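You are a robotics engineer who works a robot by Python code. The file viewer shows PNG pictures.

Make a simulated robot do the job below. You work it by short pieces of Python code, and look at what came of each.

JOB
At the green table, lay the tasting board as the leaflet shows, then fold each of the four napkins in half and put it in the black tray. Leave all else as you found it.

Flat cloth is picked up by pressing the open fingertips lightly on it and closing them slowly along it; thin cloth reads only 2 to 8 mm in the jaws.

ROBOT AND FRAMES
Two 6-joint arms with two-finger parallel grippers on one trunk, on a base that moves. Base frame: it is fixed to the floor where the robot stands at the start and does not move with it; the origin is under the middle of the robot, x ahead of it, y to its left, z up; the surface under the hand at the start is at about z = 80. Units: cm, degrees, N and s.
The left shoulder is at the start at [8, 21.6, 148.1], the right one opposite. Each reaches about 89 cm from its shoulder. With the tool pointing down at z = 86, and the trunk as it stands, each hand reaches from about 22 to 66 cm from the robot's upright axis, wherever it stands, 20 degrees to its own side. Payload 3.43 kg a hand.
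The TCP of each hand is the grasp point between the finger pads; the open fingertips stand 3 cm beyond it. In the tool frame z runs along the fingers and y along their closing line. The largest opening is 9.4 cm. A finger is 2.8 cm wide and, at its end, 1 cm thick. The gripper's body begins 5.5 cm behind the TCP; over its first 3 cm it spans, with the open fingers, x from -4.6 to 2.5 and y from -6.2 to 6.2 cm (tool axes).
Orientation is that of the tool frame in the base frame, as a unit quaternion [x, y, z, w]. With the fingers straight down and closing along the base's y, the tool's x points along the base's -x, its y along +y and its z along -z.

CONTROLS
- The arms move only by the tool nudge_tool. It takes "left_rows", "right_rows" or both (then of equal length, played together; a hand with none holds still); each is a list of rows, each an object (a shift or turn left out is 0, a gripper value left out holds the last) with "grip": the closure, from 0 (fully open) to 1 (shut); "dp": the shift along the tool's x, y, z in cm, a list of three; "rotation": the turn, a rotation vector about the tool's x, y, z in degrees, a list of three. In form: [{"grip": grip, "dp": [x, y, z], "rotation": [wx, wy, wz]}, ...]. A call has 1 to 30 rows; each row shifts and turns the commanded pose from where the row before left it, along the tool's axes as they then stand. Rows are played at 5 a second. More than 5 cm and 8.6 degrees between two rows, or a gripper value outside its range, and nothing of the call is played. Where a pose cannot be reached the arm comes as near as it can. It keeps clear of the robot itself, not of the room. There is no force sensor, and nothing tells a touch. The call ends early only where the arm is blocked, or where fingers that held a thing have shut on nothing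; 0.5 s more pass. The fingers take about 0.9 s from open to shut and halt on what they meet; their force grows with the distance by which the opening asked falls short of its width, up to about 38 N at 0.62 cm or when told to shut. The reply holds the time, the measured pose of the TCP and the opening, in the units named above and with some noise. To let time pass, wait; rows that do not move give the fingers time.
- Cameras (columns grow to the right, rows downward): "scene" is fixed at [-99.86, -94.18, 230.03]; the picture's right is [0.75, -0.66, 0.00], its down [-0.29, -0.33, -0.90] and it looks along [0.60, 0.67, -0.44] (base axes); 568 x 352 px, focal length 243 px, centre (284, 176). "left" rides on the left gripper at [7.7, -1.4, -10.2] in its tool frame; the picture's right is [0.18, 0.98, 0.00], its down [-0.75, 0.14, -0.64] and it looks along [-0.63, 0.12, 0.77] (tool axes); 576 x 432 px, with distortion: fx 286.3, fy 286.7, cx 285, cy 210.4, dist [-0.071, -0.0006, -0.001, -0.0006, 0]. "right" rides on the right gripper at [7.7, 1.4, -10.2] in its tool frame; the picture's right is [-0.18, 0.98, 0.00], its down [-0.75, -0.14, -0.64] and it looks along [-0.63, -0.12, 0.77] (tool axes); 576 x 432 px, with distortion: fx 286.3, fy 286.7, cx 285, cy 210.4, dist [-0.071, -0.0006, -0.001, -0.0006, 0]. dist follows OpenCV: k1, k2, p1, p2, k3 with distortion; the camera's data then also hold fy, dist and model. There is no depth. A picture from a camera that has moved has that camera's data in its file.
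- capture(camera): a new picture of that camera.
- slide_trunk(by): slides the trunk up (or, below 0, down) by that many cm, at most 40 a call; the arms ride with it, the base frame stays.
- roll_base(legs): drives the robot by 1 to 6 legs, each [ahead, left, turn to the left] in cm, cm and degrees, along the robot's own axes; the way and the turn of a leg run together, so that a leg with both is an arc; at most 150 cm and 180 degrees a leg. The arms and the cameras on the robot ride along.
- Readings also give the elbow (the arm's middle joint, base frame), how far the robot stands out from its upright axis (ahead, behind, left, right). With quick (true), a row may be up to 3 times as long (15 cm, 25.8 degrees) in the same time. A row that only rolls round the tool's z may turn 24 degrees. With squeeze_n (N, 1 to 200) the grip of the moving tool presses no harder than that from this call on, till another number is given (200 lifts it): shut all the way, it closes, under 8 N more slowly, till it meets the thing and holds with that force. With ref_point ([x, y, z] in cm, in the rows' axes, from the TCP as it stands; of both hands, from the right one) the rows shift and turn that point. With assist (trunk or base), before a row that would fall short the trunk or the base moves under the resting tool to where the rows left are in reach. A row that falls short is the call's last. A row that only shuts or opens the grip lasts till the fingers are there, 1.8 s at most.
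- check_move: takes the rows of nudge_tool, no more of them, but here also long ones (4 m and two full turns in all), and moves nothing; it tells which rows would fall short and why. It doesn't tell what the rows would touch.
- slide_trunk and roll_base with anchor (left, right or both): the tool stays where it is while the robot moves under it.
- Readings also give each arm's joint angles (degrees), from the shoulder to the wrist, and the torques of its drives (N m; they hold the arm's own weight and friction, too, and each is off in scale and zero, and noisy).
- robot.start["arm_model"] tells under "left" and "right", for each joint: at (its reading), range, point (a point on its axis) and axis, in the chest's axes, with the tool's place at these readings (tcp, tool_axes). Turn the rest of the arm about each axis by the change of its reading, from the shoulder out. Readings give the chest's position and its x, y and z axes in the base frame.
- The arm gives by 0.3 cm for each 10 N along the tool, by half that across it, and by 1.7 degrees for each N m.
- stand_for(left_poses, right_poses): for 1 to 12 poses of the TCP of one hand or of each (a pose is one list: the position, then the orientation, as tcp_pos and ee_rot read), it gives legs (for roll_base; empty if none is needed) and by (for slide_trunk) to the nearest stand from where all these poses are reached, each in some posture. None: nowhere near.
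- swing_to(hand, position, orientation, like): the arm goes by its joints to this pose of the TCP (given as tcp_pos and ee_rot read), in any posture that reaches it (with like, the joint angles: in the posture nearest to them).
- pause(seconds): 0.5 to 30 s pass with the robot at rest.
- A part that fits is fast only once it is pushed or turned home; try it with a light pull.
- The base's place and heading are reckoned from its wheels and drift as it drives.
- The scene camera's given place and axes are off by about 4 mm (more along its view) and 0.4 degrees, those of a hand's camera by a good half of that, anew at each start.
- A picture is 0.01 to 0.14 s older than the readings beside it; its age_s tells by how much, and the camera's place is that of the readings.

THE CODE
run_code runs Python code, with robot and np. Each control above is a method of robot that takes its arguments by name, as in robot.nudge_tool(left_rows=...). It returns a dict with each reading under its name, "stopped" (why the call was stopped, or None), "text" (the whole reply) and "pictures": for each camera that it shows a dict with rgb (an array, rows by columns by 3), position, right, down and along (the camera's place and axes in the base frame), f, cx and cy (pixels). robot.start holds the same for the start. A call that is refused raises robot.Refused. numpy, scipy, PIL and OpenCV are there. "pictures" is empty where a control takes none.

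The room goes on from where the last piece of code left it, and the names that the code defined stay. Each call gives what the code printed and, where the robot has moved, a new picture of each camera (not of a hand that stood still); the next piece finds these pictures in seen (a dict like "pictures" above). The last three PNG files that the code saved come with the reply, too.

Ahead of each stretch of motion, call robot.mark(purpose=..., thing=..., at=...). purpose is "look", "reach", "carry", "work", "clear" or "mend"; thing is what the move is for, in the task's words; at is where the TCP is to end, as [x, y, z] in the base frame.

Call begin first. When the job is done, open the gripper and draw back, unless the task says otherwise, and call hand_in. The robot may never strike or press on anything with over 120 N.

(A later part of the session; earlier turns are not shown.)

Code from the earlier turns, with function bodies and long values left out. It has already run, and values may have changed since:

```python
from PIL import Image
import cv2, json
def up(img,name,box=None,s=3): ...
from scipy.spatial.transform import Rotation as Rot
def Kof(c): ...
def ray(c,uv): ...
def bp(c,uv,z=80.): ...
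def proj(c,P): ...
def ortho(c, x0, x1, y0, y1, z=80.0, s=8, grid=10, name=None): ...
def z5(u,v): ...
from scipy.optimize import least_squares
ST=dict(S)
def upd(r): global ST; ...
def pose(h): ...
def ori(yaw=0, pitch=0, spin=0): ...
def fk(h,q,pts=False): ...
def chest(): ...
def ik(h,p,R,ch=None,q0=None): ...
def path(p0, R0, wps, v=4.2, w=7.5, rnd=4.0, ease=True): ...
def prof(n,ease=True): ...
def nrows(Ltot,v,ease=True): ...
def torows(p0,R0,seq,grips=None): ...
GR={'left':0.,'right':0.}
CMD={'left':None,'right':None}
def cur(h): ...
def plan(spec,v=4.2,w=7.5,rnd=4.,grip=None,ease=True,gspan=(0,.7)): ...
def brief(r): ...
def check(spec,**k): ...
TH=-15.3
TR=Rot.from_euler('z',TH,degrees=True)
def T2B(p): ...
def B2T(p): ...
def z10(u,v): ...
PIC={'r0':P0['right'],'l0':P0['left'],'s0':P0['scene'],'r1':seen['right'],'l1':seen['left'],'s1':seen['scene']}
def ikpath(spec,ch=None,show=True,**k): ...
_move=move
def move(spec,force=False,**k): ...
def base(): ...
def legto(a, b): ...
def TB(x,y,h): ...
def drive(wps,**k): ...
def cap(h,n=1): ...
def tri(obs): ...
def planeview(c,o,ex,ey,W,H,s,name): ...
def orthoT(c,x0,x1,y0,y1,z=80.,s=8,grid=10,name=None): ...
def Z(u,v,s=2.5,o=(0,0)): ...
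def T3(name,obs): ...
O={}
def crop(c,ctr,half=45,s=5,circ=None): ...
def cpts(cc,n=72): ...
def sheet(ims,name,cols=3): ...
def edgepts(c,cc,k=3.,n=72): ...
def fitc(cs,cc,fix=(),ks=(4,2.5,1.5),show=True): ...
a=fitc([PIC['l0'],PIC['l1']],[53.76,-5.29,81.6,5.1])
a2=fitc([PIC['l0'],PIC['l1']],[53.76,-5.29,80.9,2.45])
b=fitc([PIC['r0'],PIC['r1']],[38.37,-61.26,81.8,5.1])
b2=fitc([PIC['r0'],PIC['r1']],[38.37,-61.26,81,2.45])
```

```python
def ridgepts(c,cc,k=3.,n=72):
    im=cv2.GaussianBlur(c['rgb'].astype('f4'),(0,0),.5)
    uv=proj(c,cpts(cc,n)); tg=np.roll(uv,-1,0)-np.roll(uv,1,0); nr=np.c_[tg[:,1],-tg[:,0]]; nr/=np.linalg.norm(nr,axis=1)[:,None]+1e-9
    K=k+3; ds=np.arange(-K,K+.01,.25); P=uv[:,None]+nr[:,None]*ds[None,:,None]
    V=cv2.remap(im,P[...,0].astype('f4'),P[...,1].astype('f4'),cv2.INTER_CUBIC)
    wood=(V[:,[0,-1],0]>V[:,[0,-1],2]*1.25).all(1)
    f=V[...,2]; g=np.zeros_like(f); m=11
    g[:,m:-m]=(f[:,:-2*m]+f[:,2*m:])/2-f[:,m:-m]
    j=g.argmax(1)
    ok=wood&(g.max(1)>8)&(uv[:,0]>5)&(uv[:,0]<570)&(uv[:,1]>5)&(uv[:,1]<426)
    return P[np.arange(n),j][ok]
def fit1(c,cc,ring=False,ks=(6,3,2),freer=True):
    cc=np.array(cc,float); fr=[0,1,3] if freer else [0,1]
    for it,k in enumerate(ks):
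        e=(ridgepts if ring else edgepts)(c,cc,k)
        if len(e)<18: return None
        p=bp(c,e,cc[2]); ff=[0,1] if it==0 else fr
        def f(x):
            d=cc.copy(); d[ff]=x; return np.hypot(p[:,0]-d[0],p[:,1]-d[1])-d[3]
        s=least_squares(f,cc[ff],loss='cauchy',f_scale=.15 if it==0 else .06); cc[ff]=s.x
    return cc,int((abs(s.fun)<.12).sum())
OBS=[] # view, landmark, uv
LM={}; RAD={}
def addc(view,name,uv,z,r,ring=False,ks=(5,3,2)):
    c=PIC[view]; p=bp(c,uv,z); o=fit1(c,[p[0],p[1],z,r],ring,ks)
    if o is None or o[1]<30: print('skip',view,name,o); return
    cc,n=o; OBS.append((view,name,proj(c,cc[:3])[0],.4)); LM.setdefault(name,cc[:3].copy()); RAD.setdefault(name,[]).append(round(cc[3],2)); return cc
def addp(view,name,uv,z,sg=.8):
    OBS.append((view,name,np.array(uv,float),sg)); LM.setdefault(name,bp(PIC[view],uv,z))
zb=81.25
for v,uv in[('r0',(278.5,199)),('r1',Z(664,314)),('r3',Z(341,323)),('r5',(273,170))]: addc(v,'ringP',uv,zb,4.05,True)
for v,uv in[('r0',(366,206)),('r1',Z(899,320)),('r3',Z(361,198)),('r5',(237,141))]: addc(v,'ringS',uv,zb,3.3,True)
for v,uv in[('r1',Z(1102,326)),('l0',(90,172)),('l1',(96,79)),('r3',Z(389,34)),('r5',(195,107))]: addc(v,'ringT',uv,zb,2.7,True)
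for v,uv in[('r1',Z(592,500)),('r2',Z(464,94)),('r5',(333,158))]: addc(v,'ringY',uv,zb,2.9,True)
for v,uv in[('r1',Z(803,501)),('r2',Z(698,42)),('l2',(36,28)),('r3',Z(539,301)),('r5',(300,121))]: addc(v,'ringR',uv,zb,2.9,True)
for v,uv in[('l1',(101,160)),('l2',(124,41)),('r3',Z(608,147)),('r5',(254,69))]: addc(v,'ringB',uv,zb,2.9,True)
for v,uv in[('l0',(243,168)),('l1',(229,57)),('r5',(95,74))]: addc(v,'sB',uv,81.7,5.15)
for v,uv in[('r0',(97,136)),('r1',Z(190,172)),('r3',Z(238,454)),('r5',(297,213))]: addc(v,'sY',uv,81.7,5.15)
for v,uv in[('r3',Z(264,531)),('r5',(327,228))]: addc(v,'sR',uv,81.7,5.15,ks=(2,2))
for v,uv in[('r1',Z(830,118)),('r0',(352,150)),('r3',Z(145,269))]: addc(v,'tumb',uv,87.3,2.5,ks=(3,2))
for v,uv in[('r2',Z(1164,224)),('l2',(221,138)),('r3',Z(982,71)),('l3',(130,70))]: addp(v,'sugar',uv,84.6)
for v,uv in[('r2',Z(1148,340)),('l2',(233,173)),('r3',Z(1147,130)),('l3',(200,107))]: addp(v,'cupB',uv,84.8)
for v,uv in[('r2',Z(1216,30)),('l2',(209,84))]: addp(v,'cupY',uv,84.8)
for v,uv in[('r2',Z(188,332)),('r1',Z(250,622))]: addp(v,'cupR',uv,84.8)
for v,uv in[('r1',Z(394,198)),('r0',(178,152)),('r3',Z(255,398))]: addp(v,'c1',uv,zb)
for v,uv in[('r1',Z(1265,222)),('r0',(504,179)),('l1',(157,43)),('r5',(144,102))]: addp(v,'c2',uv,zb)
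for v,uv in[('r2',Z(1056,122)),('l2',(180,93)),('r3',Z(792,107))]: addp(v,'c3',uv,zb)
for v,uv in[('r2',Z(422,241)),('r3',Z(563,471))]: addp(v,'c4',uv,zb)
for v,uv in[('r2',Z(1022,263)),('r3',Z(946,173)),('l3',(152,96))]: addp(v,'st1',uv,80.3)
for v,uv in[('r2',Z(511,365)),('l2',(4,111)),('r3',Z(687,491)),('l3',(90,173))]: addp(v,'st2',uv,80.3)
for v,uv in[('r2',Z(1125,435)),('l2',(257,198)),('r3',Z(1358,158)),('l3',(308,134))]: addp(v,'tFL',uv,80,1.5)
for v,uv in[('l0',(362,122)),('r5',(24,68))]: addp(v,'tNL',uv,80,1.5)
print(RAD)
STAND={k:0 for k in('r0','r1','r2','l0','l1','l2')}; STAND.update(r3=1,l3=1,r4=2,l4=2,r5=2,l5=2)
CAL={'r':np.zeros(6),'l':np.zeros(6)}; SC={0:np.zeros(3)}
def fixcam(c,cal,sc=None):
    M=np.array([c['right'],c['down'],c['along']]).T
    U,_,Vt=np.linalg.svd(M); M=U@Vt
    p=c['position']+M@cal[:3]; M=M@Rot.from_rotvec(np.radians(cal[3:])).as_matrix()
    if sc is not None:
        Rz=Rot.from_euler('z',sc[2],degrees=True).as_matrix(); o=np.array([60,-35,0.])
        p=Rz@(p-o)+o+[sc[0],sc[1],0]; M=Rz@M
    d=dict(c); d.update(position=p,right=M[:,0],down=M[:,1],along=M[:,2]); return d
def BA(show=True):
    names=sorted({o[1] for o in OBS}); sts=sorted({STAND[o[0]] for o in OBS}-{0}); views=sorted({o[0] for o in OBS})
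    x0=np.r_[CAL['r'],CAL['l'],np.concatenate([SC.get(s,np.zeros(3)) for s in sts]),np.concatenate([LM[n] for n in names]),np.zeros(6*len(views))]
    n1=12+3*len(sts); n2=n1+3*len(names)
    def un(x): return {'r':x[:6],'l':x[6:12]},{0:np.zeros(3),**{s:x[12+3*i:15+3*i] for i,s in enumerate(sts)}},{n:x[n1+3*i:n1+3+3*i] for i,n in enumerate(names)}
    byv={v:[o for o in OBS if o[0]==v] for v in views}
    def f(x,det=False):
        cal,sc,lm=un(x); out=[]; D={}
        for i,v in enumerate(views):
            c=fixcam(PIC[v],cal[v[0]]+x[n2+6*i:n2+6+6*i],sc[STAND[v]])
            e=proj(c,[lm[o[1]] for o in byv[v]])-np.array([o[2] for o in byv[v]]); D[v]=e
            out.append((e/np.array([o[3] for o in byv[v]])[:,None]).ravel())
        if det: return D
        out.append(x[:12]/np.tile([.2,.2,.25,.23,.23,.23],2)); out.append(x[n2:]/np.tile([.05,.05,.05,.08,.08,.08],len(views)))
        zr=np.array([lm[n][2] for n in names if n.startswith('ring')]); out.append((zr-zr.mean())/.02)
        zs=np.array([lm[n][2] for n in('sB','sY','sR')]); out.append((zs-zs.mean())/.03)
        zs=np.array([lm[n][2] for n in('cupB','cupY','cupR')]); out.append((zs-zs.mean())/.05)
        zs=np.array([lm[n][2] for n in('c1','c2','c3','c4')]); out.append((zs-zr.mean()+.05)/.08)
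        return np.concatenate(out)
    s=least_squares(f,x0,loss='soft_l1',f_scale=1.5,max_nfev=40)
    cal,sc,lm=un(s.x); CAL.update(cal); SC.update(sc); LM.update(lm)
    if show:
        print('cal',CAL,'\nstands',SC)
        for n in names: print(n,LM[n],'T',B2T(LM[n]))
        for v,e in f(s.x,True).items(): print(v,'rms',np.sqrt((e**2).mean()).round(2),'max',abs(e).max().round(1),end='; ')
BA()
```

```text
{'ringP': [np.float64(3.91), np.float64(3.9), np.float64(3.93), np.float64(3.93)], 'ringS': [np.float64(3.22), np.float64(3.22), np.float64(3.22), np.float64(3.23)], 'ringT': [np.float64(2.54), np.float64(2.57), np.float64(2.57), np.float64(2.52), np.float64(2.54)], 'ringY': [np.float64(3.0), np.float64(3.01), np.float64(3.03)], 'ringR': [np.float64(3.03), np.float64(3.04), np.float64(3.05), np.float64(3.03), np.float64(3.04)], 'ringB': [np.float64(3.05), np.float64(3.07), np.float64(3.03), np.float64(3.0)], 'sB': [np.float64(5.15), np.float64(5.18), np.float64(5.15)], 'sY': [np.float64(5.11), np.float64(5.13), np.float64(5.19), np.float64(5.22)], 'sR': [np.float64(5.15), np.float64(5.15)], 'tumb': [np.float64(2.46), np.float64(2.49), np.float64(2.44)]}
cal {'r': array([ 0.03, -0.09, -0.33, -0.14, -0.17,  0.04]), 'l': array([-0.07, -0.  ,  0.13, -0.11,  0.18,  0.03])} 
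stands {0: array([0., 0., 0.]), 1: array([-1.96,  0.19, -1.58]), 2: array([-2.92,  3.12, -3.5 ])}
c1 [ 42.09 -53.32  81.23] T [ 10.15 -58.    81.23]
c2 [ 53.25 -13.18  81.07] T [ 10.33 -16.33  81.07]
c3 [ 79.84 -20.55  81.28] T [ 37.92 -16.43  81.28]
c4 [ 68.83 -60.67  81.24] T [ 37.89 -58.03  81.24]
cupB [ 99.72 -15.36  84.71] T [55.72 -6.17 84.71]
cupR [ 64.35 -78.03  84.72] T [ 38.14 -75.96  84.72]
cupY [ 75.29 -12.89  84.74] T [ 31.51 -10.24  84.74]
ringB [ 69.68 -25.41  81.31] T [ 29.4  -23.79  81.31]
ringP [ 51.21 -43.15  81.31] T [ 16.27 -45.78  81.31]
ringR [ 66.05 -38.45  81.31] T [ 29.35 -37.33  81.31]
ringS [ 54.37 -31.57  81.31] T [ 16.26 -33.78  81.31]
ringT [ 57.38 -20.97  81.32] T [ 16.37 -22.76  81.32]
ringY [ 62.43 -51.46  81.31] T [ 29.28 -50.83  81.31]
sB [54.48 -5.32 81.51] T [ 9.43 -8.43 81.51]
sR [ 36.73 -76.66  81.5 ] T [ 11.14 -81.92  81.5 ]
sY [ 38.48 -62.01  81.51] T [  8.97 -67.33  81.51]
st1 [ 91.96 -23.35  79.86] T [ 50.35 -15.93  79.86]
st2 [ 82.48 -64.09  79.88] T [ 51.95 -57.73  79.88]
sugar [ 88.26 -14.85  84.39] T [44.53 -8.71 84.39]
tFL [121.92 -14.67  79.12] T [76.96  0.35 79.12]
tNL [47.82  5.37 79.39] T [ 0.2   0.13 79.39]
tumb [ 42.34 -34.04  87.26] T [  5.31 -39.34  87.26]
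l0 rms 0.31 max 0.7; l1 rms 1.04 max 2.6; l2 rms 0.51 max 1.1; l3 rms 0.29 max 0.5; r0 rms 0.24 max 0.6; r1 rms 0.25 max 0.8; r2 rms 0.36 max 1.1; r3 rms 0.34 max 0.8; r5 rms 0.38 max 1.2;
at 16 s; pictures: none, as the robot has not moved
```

```python
CUR=SC[2].copy(); NST=2
def o2w(p,sc=None):
    sc=CUR if sc is None else sc; o=np.array([60,-35,0.])
    return B2T(Rot.from_euler('z',sc[2],degrees=True).apply(np.array(p,float)-o)+o+[sc[0],sc[1],0])
def W(x,y,z):
    o=np.array([60,-35,0.]); p=T2B([x,y,z])
    return Rot.from_euler('z',-CUR[2],degrees=True).apply(p-o-[CUR[0],CUR[1],0])+o
def Wo(yaw,pitch=0,spin=0): return ori(yaw+TH-CUR[2],pitch,spin)
def WB(x,y,h): p=W(x,y,0); return np.array([p[0],p[1],h+TH-CUR[2]])
def rel(a,l,z):
    b=base(); return Rot.from_euler('z',b[2],degrees=True).apply([a,l,z])+[b[0],b[1],0]
def relo(yaw=0,pitch=0,spin=0): return ori(base()[2]+yaw,pitch,spin)
def where():
    b=base(); print('base W',o2w([b[0],b[1],0])[:2],round(b[2]+CUR[2]-TH,1),'L',o2w(pose('left')[0]),'R',o2w(pose('right')[0]))
def wcam(c,h,sc=None):
    d=fixcam(c,CAL[h[0]],CUR if sc is None else sc); d['position']=B2T(d['position'])
    for k in('right','down','along'): d[k]=TR.inv().apply(d[k])
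    return d
def LW(n): return B2T(LM[n])
where()
def WC(v): return wcam(PIC[v],v[0],SC[STAND[v]])
ims=[]
for n,r0,vs in [('sugar',2.85,['r2','l2','r3','l3']),('cupB',2.75,['r2','l2','r3','l3']),('tumb',2.5,['r0','r1','r3'])]:
    cc=fitc([WC(v) for v in vs],[*LW(n),r0],ks=(2,1.5))
    ims+=[crop(WC(v),proj(WC(v),cc[:3]-[0,0,2])[0],36,5,[cc,[cc[0],cc[1],79.9,{'sugar':2.85,'cupB':1.6,'tumb':2.2}[n]]]) for v in (vs+vs)[:4]]
sheet(ims,'a.png',4)
sp={'left':[(rel(28,27,101),relo(0,8))],'right':[(rel(44,-20,110),relo(0,22)),(rel(32,-3,102),relo(0,10))]}
print(ikpath(sp)); check(sp)
```

```text
base W [87.24 38.31] -100.5 L [ 98.   -24.6  109.08] R [ 41.26 -12.16 116.  ]
[44.52 -8.74 84.62  2.86] T [  0.74 -14.35] n 249 med 0.06
[55.7  -6.3  84.78  2.68] T [10.88 -9.05] n 276 med 0.074
[  5.3  -39.33  87.22   2.48] T [-29.03 -54.21] n 195 med 0.035
left 13 rows maxerr 0.0 margin [ 89.  39.  10. 122.  10. 103.] end [  18.  -27.    0.  137.    2. -102.  -17.]
right 13 rows maxerr 0.0 margin [ 65.  55.  14. 157.   3. 132.] end [ -42.  -10.    0.  126.   -7. -108.   40.]
True
left 13 rows
right 13 rows
every row is in reach
at 16 s; pictures: scene, a.png
```

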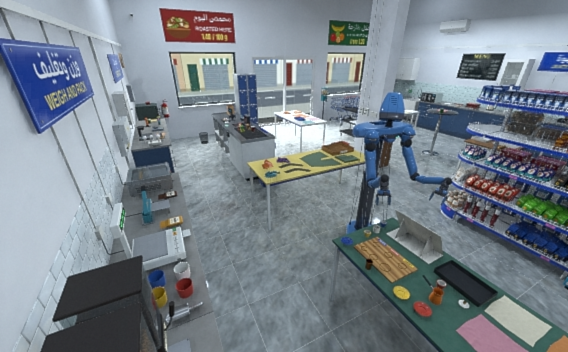

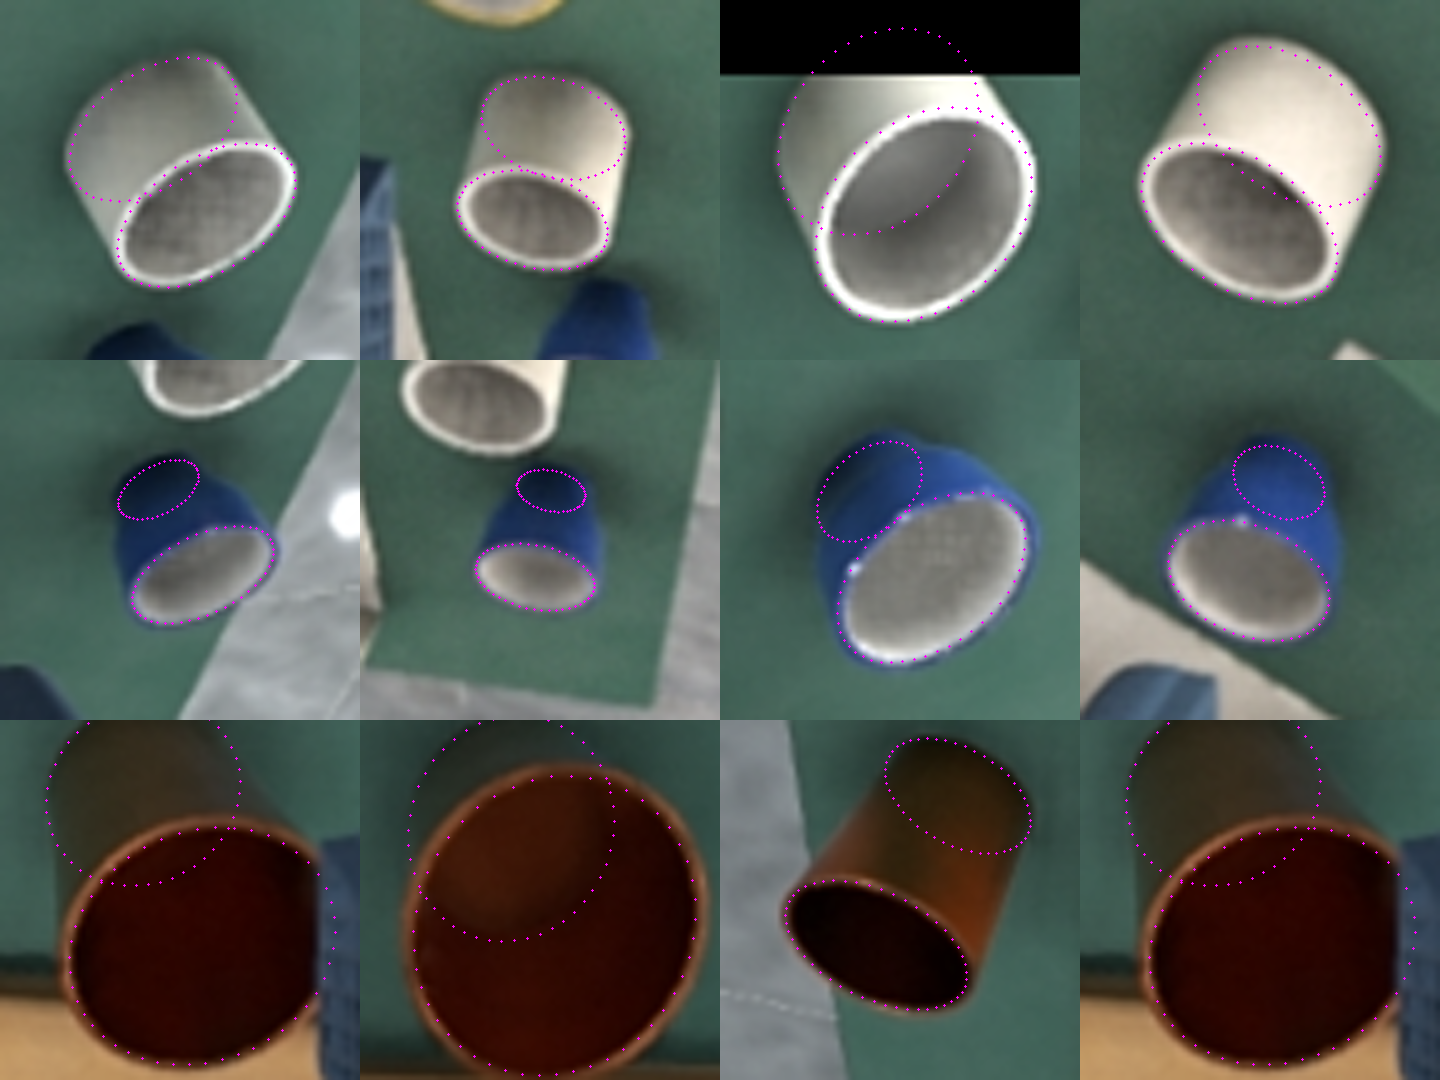

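```python
robot.mark(purpose='reach',thing='sugar bowl',at=list(W(44.5,-8.7,84.5)))
r=move(sp)
r=drive([WB(39,27,-90)])
where()
```

```text
left 13 rows maxerr 0.0 margin [ 89.  39.  10. 122.  10. 103.] end [  18.  -27.    0.  137.    2. -102.  -17.]
right 13 rows maxerr 0.0 margin [ 65.  55.  14. 157.   3. 132.] end [ -42.  -10.    0.  126.   -7. -108.   40.]
t 19.2 stopped None
  left [155.86, -14.79, 100.95] [0.828, 0.556, -0.058, 0.042] gap 9.41 q [17.3, -27.4, 0.0, 136.8, 2.2, -101.4, -16.7]
  right [126.68, -7.23, 102.0] [0.827, 0.555, -0.076, 0.049] gap 9.41 q [-42.6, -9.9, 0.0, 125.6, -7.5, -108.0, 39.9]
  base [141.31, 20.96, -112.3] chest [141.51, 21.25, 148.08] out [35.0, 38.0, 34.0, 35.0]
NOTE ["left joints allow a turn about the tool's z of: [150.0, -180.0]", "right joints allow a turn about the tool's z of: [130.0, -210.0]"]
legs [[ 15.8 -47.1  10.5]]
t 22.0 stopped None
  left [112.07, -12.68, 101.0] [0.774, 0.629, -0.053, 0.048] gap 9.41 q [17.2, -27.3, 0.0, 136.7, 2.2, -101.5, -16.6]
  right [81.97, -10.54, 101.97] [0.773, 0.628, -0.068, 0.057] gap 9.41 q [-42.4, -9.9, 0.0, 125.7, -7.3, -108.0, 39.7]
  base [91.54, 20.18, -101.7] chest [91.29, 20.17, 148.08] out [36.0, 39.0, 38.0, 37.0]
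aim [  92.    20.  -101.8] got [  91.29   20.17 -101.84] T [38.22 25.87] -86.53583510959136
base W [38.31 27.05] -90.0 L [ 65.37  -0.86 101.  ] R [ 35.46  -4.92 101.97]
at 22 s; pictures: scene, right, left
```

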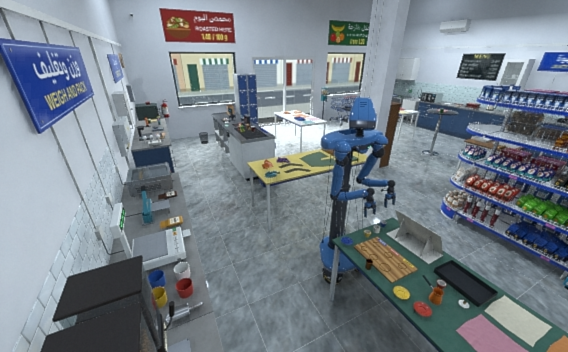

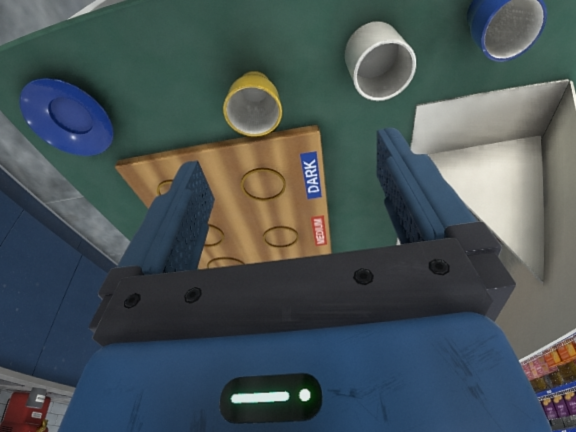

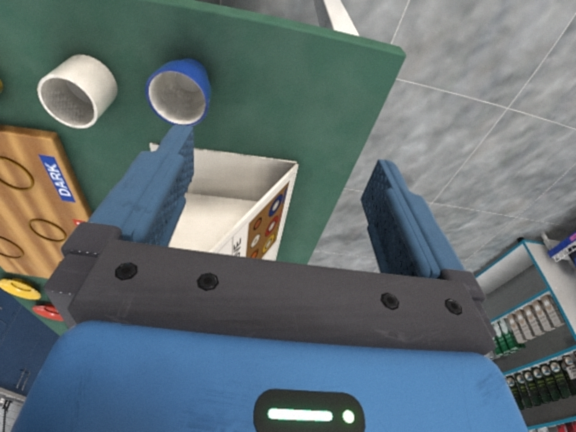

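```python
PIC['r6']=cap('right',4); PIC['l6']=cap('left',4); STAND.update(r6=3,l6=3); SC[3]=SC[2].copy()
addc('r6','ringB',(263,184),zb,3.03,True); addc('r6','ringR',(281,236),zb,3.03,True); addc('r6','sB',(67,117),81.5,5.15)
addc('l6','ringR',(48,230),zb,3.03,True); addc('l6','ringB',(12,173),zb,3.03,True)
addc('r6','sugar',(385,72),84.6,2.88,ks=(3,2)); addc('l6','sugar',(67,102),84.6,2.88,ks=(3,2))
addc('r6','cupY',(252,111),84.75,2.68,ks=(3,2)); addc('l6','cupB',(177,98),84.75,2.68,ks=(3,2))
addp('r6','c2',(116,166),zb); addp('r6','c3',(320,131),zb); addp('r6','st1',(416,105),80); addp('l6','tFL',(406,55),80,1.5)
BA(); CUR=SC[3].copy(); NST=3; where()
ims=[]
for n,r0,vs in [('sugar',2.88,['r6','l6']),('cupB',2.68,['r6','l6'])]:
    cc=fitc([WC(v) for v in vs],[*LW(n),r0],ks=(3,1.5))
    ims+=[crop(WC(v),proj(WC(v),cc[:3]-[0,0,2])[0],50,5,[cc,[cc[0],cc[1],79.9,{'sugar':2.85,'cupB':1.7,'tumb':2.2}[n]]]) for v in vs]
sheet(ims,'a.png',2)
```

```text
cal {'r': array([-0.  , -0.02, -0.34, -0.19, -0.16,  0.09]), 'l': array([-0.06,  0.02,  0.18, -0.22,  0.18, -0.  ])} 
stands {0: array([0., 0., 0.]), 1: array([-1.89,  0.27, -1.6 ]), 2: array([-2.79,  3.14, -3.45]), 3: array([-2.81,  2.87, -3.07])}
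c1 [ 42.14 -53.34  81.29] T [ 10.21 -58.    81.29]
c2 [ 53.37 -13.2   81.12] T [ 10.45 -16.32  81.12]
c3 [ 80.06 -20.6   81.31] T [ 38.15 -16.41  81.31]
c4 [ 68.91 -60.71  81.3 ] T [ 37.97 -58.05  81.3 ]
cupB [ 99.83 -15.36  84.86] T [55.83 -6.14 84.86]
cupR [ 64.34 -77.94  84.88] T [ 38.11 -75.87  84.88]
cupY [ 75.3  -12.99  84.92] T [ 31.55 -10.34  84.92]
ringB [ 69.76 -25.39  81.38] T [ 29.47 -23.76  81.38]
ringP [ 51.28 -43.17  81.38] T [ 16.34 -45.78  81.38]
ringR [ 66.14 -38.47  81.38] T [ 29.43 -37.32  81.38]
ringS [ 54.45 -31.58  81.37] T [ 16.34 -33.77  81.37]
ringT [ 57.47 -20.96  81.38] T [ 16.45 -22.72  81.38]
ringY [ 62.5  -51.48  81.38] T [ 29.36 -50.84  81.38]
sB [54.54 -5.32 81.58] T [ 9.5  -8.41 81.58]
sR [ 36.78 -76.71  81.58] T [ 11.2  -81.95  81.58]
sY [ 38.54 -62.01  81.58] T [  9.02 -67.31  81.58]
st1 [ 92.01 -23.33  79.94] T [ 50.39 -15.9   79.94]
st2 [ 82.56 -64.12  80.  ] T [ 52.04 -57.73  80.  ]
sugar [ 88.37 -14.81  84.63] T [44.64 -8.64 84.63]
tFL [122.23 -14.77  79.18] T [77.28  0.34 79.18]
tNL [47.91  5.35 79.44] T [ 0.28  0.13 79.44]
tumb [ 42.4  -34.06  87.31] T [  5.37 -39.34  87.31]
l0 rms 0.29 max 0.7; l1 rms 1.15 max 2.8; l2 rms 0.55 max 1.1; l3 rms 0.53 max 0.9; l6 rms 0.2 max 0.4; r0 rms 0.21 max 0.4; r1 rms 0.26 max 0.9; r2 rms 0.48 max 1.0; r3 rms 0.33 max 0.8; r5 rms 0.34 max 1.1; r6 rms 0.6 max 1.5; base W [38.03 26.97] -89.6 L [ 65.29  -0.73 101.  ] R [ 35.42  -5.02 101.97]
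[44.68 -8.57 84.77  2.87] T [  0.85 -14.15] n 127 med 0.031
[55.79 -6.03 85.06  2.66] T [10.89 -8.77] n 115 med 0.041
at 22 s; pictures: a.png
```

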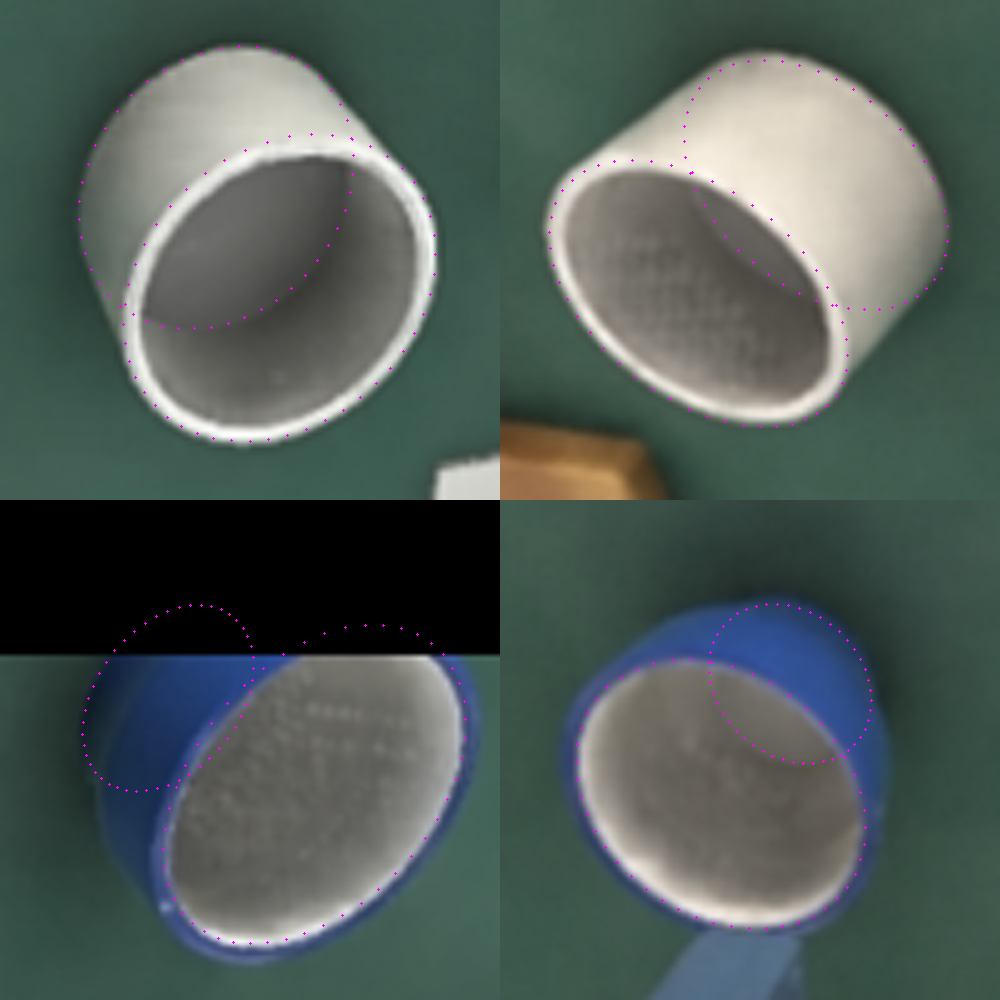

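```python
def trunk(by,**k):
    r=upd(robot.slide_trunk(by=by,**k)); CMD['left']=CMD['right']=None
    print('trunk',r['stopped'],ST['chest position']); return r
def grip(h,g,n=1,**k):
    r=upd(robot.nudge_tool(**{h+'_rows':[{'grip':float(g)}]*n},**k)); GR[h]=g
    print('grip',h,r['stopped'],'gap',ST[h+'_finger_gap'],o2w(pose(h)[0])); return r
def G(gap): return 1-gap/9.41
def brief(r):
    print('t',r.get('t'),'stopped',r.get('stopped'),'chest z',ST['chest position'][2])
    for h in('left','right'):
        p,R=pose(h); Rw=Rot.from_euler('z',CUR[2]-TH,degrees=True)*R
        print(' ',h,'W',o2w(p),'z',Rw.apply([0,0,1]),'y',Rw.apply([0,1,0]),'gap',ST[h+'_finger_gap'],'q',ST[h+'_joint angles'])
def move(spec,force=False,**k):
    pk={a:b for a,b in k.items() if a in('v','w','rnd')}
    if not ikpath(spec,**pk) and not force: raise Exception('not reachable')
    r=_move(spec,**k)
    extra=[x for x in r['text'].split('\n') if 'joints allow' not in x and not any(x.startswith(a) for a in('t:','left_','right_','trunk travel','robot x','stands out','chest'))]
    if extra: print('NOTE',extra)
    return r
sg=np.array([44.66,-8.6])
robot.mark(purpose='reach',thing='sugar bowl',at=list(W(*sg,84.4)))
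trunk(-7)
r=move({'right':[(W(*sg,90.5),Wo(-90)),(W(*sg,84.4),Wo(-90))]},v=3,rnd=2,grip={'right':G(8.2)})
```

```text
trunk None [91.73, 20.23, 141.09]
right 8 rows maxerr 0.0 margin [ 62.  58.  23. 157.   7. 127.] end [-45.   5.   0.  90.   0. -96.  45.]
t 25.8 stopped None chest z 141.09
  left W [65.62 -0.6  93.93] z [ 0.   -0.14 -0.99] y [1. 0. 0.] gap 9.41 q [17.4, -27.4, 0.0, 136.7, 2.3, -101.4, -16.8]
  right W [44.65 -8.62 84.38] z [-0. -0. -1.] y [ 1. -0. -0.] gap 8.19 q [-44.7, 5.5, 0.0, 90.3, -0.1, -95.8, 45.2]
at 26 s; pictures: scene, right, left
```

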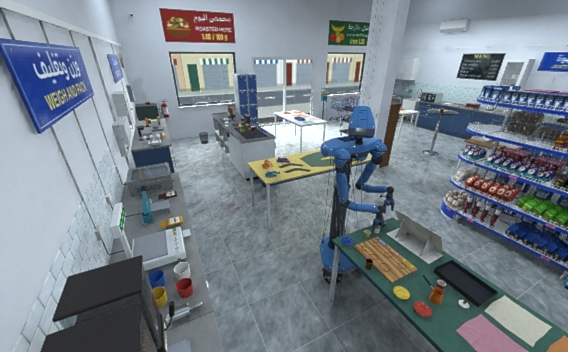

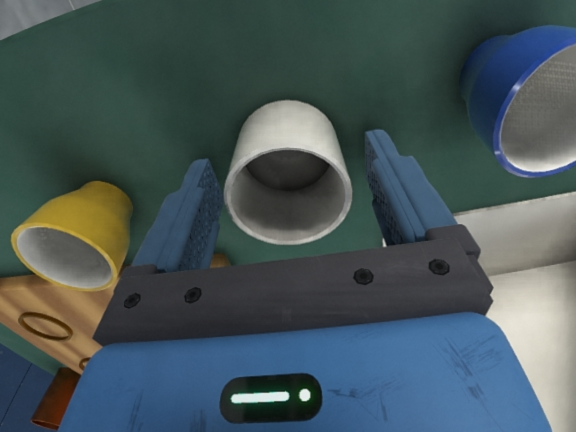

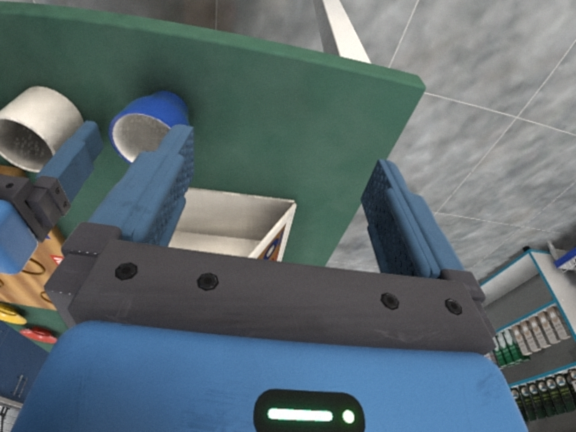

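```python
def wc(h,n=3): return wcam(cap(h,n),h)
c=wc('right'); print(fit1(c,[44.66,-8.6,84.75,2.87],ks=(8,3,2)))
grip('right',1,squeeze_n=12)
c=wc('right'); held=fit1(c,[44.66,-8.6,84.75,2.87],ks=(8,3,2)); print(held, o2w(pose('right')[0]))
```

```text
(array([44.77, -8.56, 84.75,  2.84]), 60)
grip right None gap 5.92 [44.65 -8.67 84.4 ]
(array([44.77, -8.57, 84.75,  2.84]), 53) [44.65 -8.67 84.4 ]
at 28 s; pictures: scene, right
```

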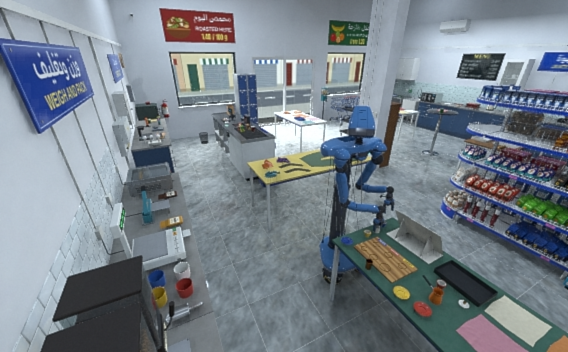

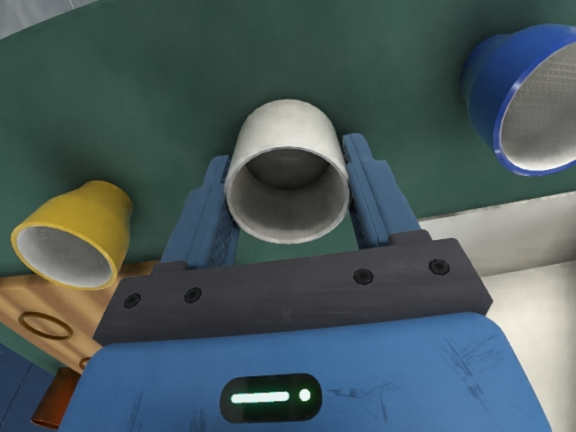

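```python
rs=LW('ringS')
robot.mark(purpose='carry',thing='sugar bowl',at=list(W(rs[0],rs[1],85.7)))
r=move({'right':[(W(44.65,-8.6,92.5),None),(W(rs[0]+2,rs[1]+1.5,92),Wo(-90)),(W(rs[0]-.1,rs[1]-.1,90),Wo(-90))]},v=3.6,rnd=4)
def rings(c,names,show=True):
    R={'ringP':3.92,'ringS':3.22,'ringT':2.55,'ringY':3.03,'ringR':3.03,'ringB':3.03}; out={}
    for n in names:
        p=LW(n); o=fit1(c,[*p,R[n]],True,ks=(7,4,3),freer=False)
        if o is not None:
            out[n]=(o[0][:2]-p[:2],o[1])
            if show: print(n,'seen-map',o[0][:2]-p[:2],o[1])
    return out
c=wc('right'); rings(c,['ringP','ringS','ringT','ringR','ringY','ringB'])
print(fit1(c,[*o2w(pose('right')[0])+[.1,.1,.35],2.84],ks=(8,3,2)))
sheet([crop(c,(288,150),280,2,[[*LW(n),q] for n,q in[('ringP',3.92),('ringS',3.22),('ringR',3.03),('ringT',2.55)]])],'a.png',1)
```

```text
right 15 rows maxerr 0.0 margin [ 62.  72.  44. 164.   5. 127.] end [  1.  29.   0.  66.   0. -95.  -1.]
t 31.5 stopped None chest z 141.09
  left W [65.63 -0.62 93.92] z [ 0.   -0.14 -0.99] y [1. 0. 0.] gap 9.41 q [17.4, -27.4, 0.0, 136.7, 2.3, -101.4, -16.8]
  right W [ 16.21 -33.86  89.89] z [ 0.01 -0.   -1.  ] y [1.   0.   0.01] gap 5.89 q [1.3, 29.1, 0.0, 66.1, 0.3, -95.1, -1.2]
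ringS seen-map [0.22 0.16] 35
ringR seen-map [0.11 0.09] 66
(array([ 16.33, -33.89,  90.24,   2.75]), 68)
at 31 s; pictures: scene, right, a.png
```

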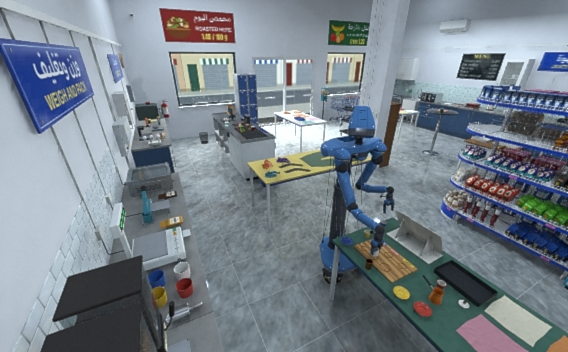

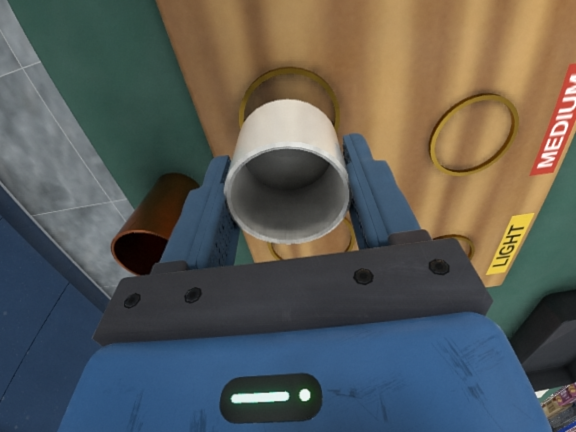

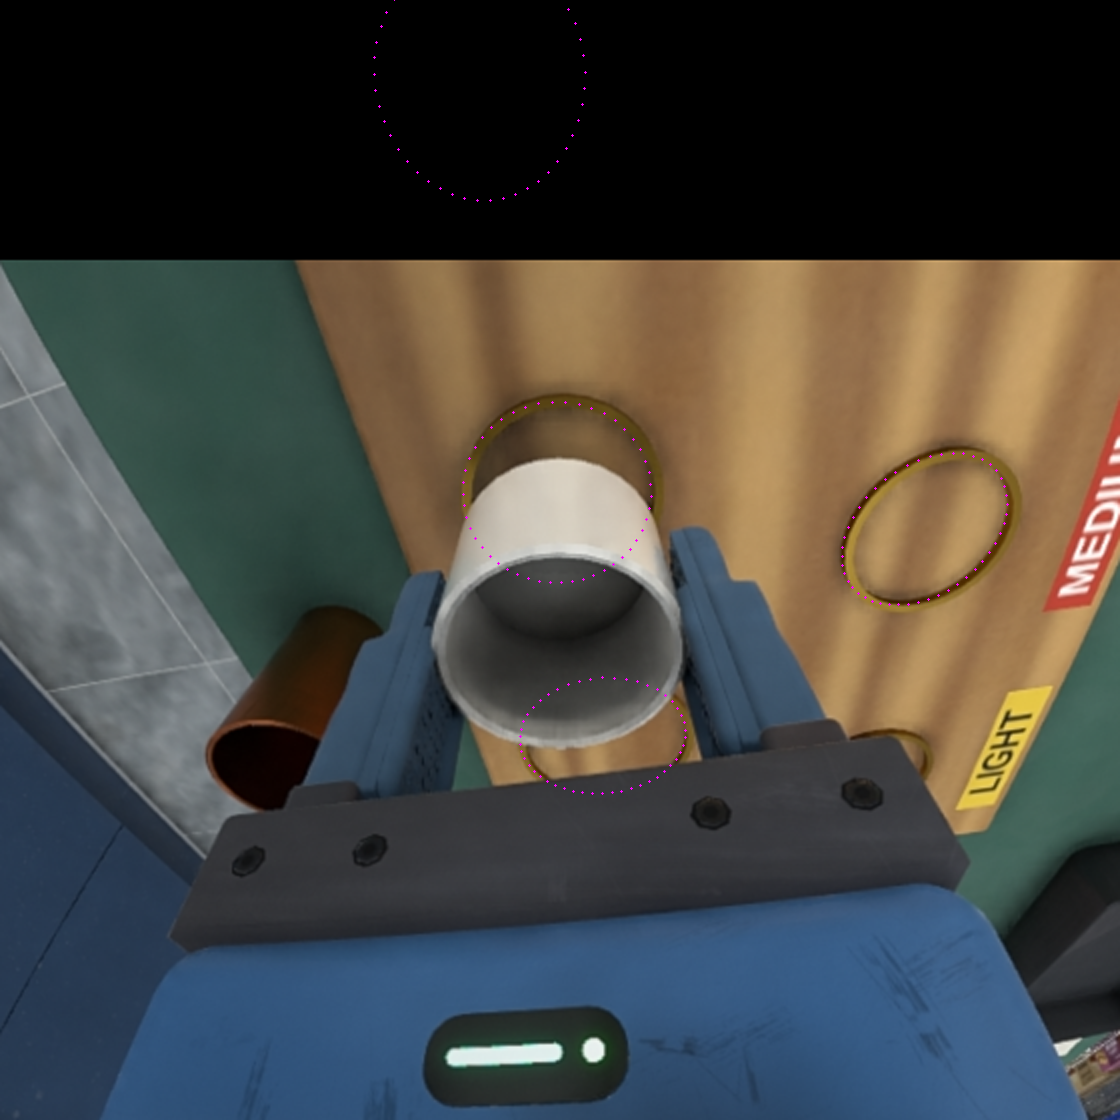

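```python
robot.mark(purpose='carry',thing='sugar bowl (left hand reaches for the blue cup)',at=list(W(16.4,-33.7,85.6)))
r=move({'right':[(W(16.4,-33.7,88),Wo(-90)),(W(16.4,-33.7,85.6),Wo(-90))],'left':[(W(55.8,-6.05,91.5),Wo(-90)),(W(55.8,-6.05,84.8),Wo(-90))]},v=2.6,rnd=2.5,grip={'left':G(8.2)})
c=wc('left'); print(fit1(c,[55.8,-6.05,85.0,2.66],ks=(8,3,2)))
c=wc('right'); print(fit1(c,[16.5,-33.65,85.95,2.84],ks=(8,3,2)))
```

```text
right 9 rows maxerr 0.0 margin [106.  94.  55. 164.  20. 171.] end [  1.  30.   0.  57.   0. -87.  -1.]
left 9 rows maxerr 0.0 margin [ 92.  39.  11. 162.   7. 158.] end [-10. -16.   0. 113.  -0. -97.  10.]
t 33.8 stopped None chest z 141.1
  left W [55.79 -6.04 84.86] z [ 0. -0. -1.] y [1. 0. 0.] gap 8.19 q [-10.2, -15.7, 0.0, 112.6, -0.3, -96.7, 10.0]
  right W [ 16.48 -33.71  85.99] z [-0. -0. -1.] y [ 1. -0. -0.] gap 5.89 q [0.9, 29.9, 0.0, 57.7, 0.0, -87.6, -0.4]
(array([55.74, -6.08, 85.  ,  2.6 ]), 68)
(array([ 16.53, -34.08,  85.95,   2.82]), 66)
at 34 s; pictures: scene, right, left
```

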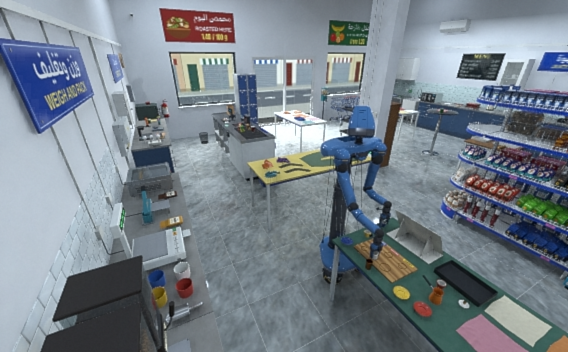

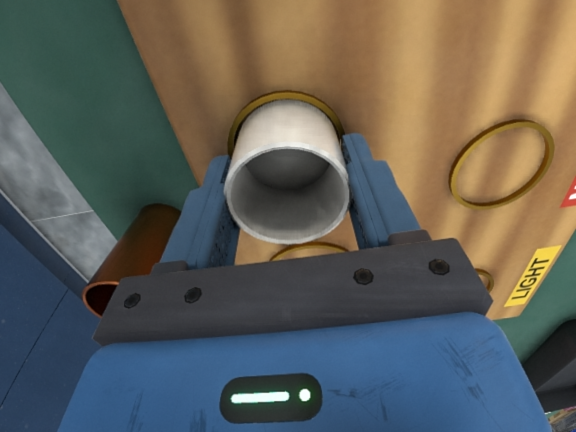

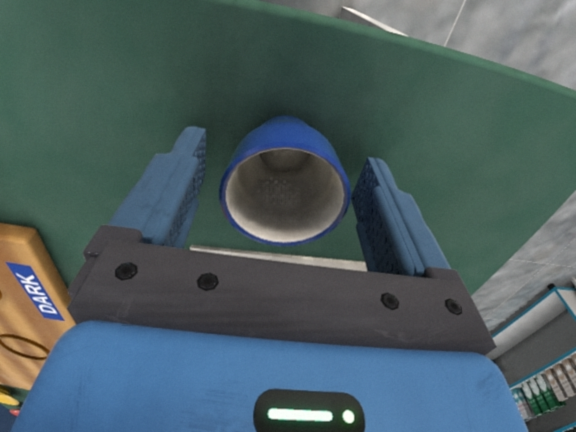

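```python
PIC['r7']=cap('right',6); STAND['r7']=3
c=WC('r7'); print(ST['right_joint torques'])
up(c['rgb'],'a.png',(200,60,380,280),6)
up(c['rgb'],'b.png',(430,100,576,320),6)
for z in (81.3,81.5,81.7,81.9):
    print(z,fit1(c,[29.5,-37.3,z,3.03],True,ks=(7,4,3)))
```

```text
[-0.73, 13.49, -0.47, 5.77, 0.1, 0.45, -0.07]
81.3 (array([ 29.59, -37.32,  81.3 ,   3.07]), 68)
81.5 (array([ 29.43, -37.17,  81.5 ,   3.03]), 68)
81.7 (array([ 29.28, -37.02,  81.7 ,   2.98]), 68)
81.9 (array([ 29.13, -36.87,  81.9 ,   2.94]), 68)
at 34 s; pictures: a.png, b.png
```

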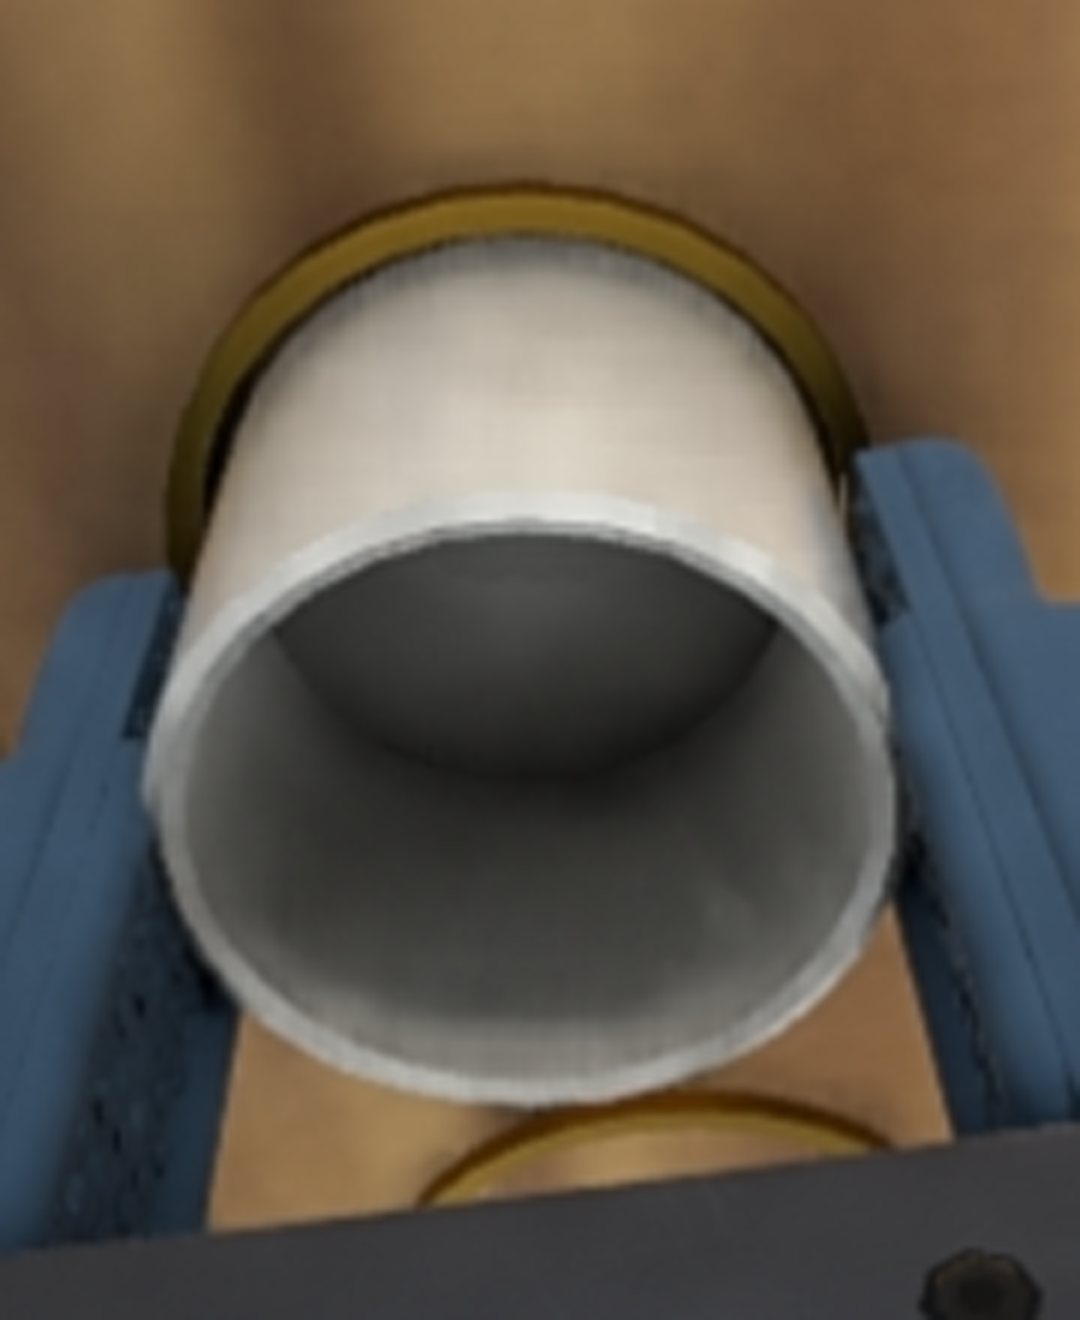

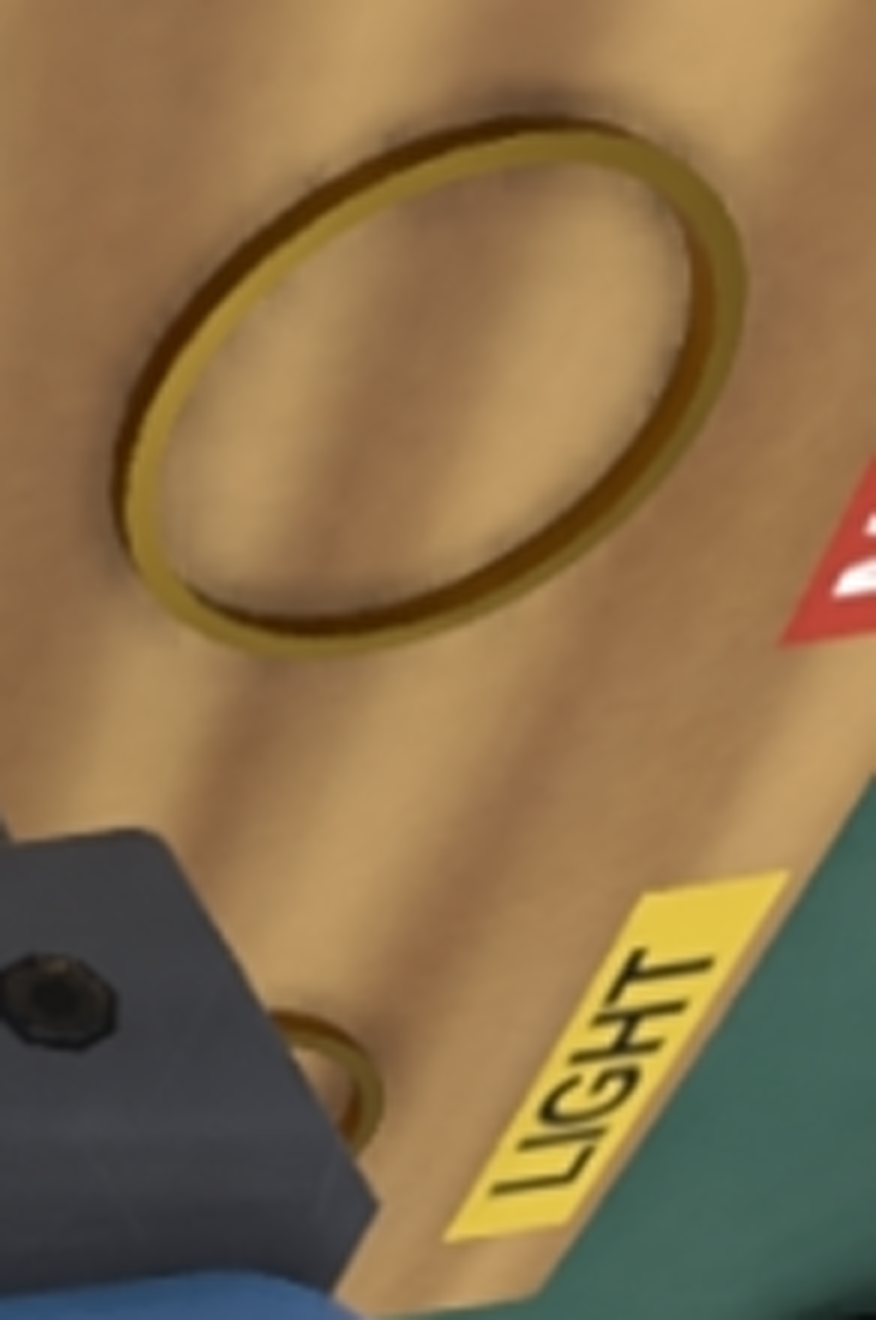

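```python
def circfit(P,r=None):
    P=np.array(P)[:,:2]; x0=list(P.mean(0))+([3.] if r is None else [])
    s=least_squares(lambda x:np.hypot(*(P-x[:2]).T)-(r or x[2]),x0 if r is None else x0); return s.x,abs(s.fun).max().round(2)
a6=lambda pts:[Z(u,v,6,(200,60)) for u,v in pts]; b6=lambda pts:[Z(u,v,6,(430,100)) for u,v in pts]
Rto=b6([(560,128),(660,150),(735,230),(745,310),(690,450),(560,575),(400,648),(270,655),(170,610),(125,510),(175,360),(300,225),(440,150)])
Rti=b6([(560,160),(650,180),(705,240),(718,300),(680,415),(550,555),(400,625),(280,632),(190,590),(158,500),(200,375),(310,255),(440,180)])
Rbi=b6([(692,300),(660,400),(540,530),(400,603),(290,618)])
Sto=a6([(166,500),(190,385),(250,305),(350,228),(450,195),(530,190),(620,203),(720,250),(800,325),(855,420)])
Sti=a6([(205,500),(222,410),(280,322),(360,265),(450,240),(530,234),(610,246),(700,288),(770,350),(825,440)])
rim=a6([(143,780),(200,640),(330,545),(520,493),(700,530),(840,640),(892,780),(860,950),(720,1070),(540,1105),(360,1065),(210,960)])
for z in (81.5,81.6,81.7):
    print(z,'Rto',circfit(bp(c,Rto,z)),'Rti',circfit(bp(c,Rti,z)),'Sto',circfit(bp(c,Sto,z)),'Sti',circfit(bp(c,Sti,z)))
for z in (81.1,81.2,81.3): print(z,'Rbi',circfit(bp(c,Rbi,z)))
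for z in (86.1,86.3,86.5): print(z,'rim',circfit(bp(c,rim,z)))
print(o2w(pose('right')[0]), (Rot.from_euler('z',CUR[2]-TH,degrees=True)*pose('right')[1]).as_matrix().round(4).tolist())
```

```text
81.5 Rto (array([ 29.74, -37.45,   3.26]), np.float64(0.04)) Rti (array([ 29.74, -37.42,   2.92]), np.float64(0.03)) Sto (array([ 16.49, -33.76,   3.37]), np.float64(0.03)) Sti (array([ 16.49, -33.78,   3.05]), np.float64(0.04))
81.6 Rto (array([ 29.66, -37.37,   3.24]), np.float64(0.04)) Rti (array([ 29.66, -37.35,   2.9 ]), np.float64(0.03)) Sto (array([ 16.5 , -33.7 ,   3.35]), np.float64(0.03)) Sti (array([ 16.5 , -33.73,   3.03]), np.float64(0.04))
81.7 Rto (array([ 29.58, -37.29,   3.22]), np.float64(0.04)) Rti (array([ 29.59, -37.27,   2.88]), np.float64(0.03)) Sto (array([ 16.51, -33.65,   3.33]), np.float64(0.03)) Sti (array([ 16.51, -33.68,   3.01]), np.float64(0.04))
81.1 Rbi (array([ 29.72, -37.44,   2.97]), np.float64(0.02))
81.2 Rbi (array([ 29.64, -37.37,   2.95]), np.float64(0.02))
81.3 Rbi (array([ 29.57, -37.29,   2.93]), np.float64(0.02))
86.1 rim (array([ 16.57, -33.82,   2.86]), np.float64(0.1))
86.3 rim (array([ 16.6 , -33.66,   2.81]), np.float64(0.1))
86.5 rim (array([ 16.63, -33.51,   2.75]), np.float64(0.09))
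[ 16.48 -33.71  85.99] [[0.002, 1.0, -0.0028], [1.0, -0.002, -0.0003], [-0.0003, -0.0028, -1.0]]
at 34 s; pictures: none, as the robot has not moved
```

```python
robot.mark(purpose='work',thing='sugar bowl into its ring',at=list(W(16.36,-33.73,85.62)))
r=upd(robot.nudge_tool(right_rows=[{'dp':[-0.02,-0.08,0.0]},{'dp':[-0.01,-0.07,0.05]}])); brief(r); print(ST['right_joint torques'])
```

```text
t 34.3 stopped None chest z 141.1
  left W [55.86 -5.95 84.86] z [ 0.   -0.01 -1.  ] y [1. 0. 0.] gap 8.19 q [-10.2, -15.8, 0.0, 112.7, -0.3, -96.7, 9.9]
  right W [ 16.47 -33.71  85.99] z [-0.  0. -1.] y [ 1. -0. -0.] gap 5.89 q [1.0, 30.0, 0.0, 57.4, 0.0, -87.5, -0.5]
[0.95, 14.16, -0.22, 5.55, -0.25, 0.91, -0.1]
at 34 s; pictures: scene
```

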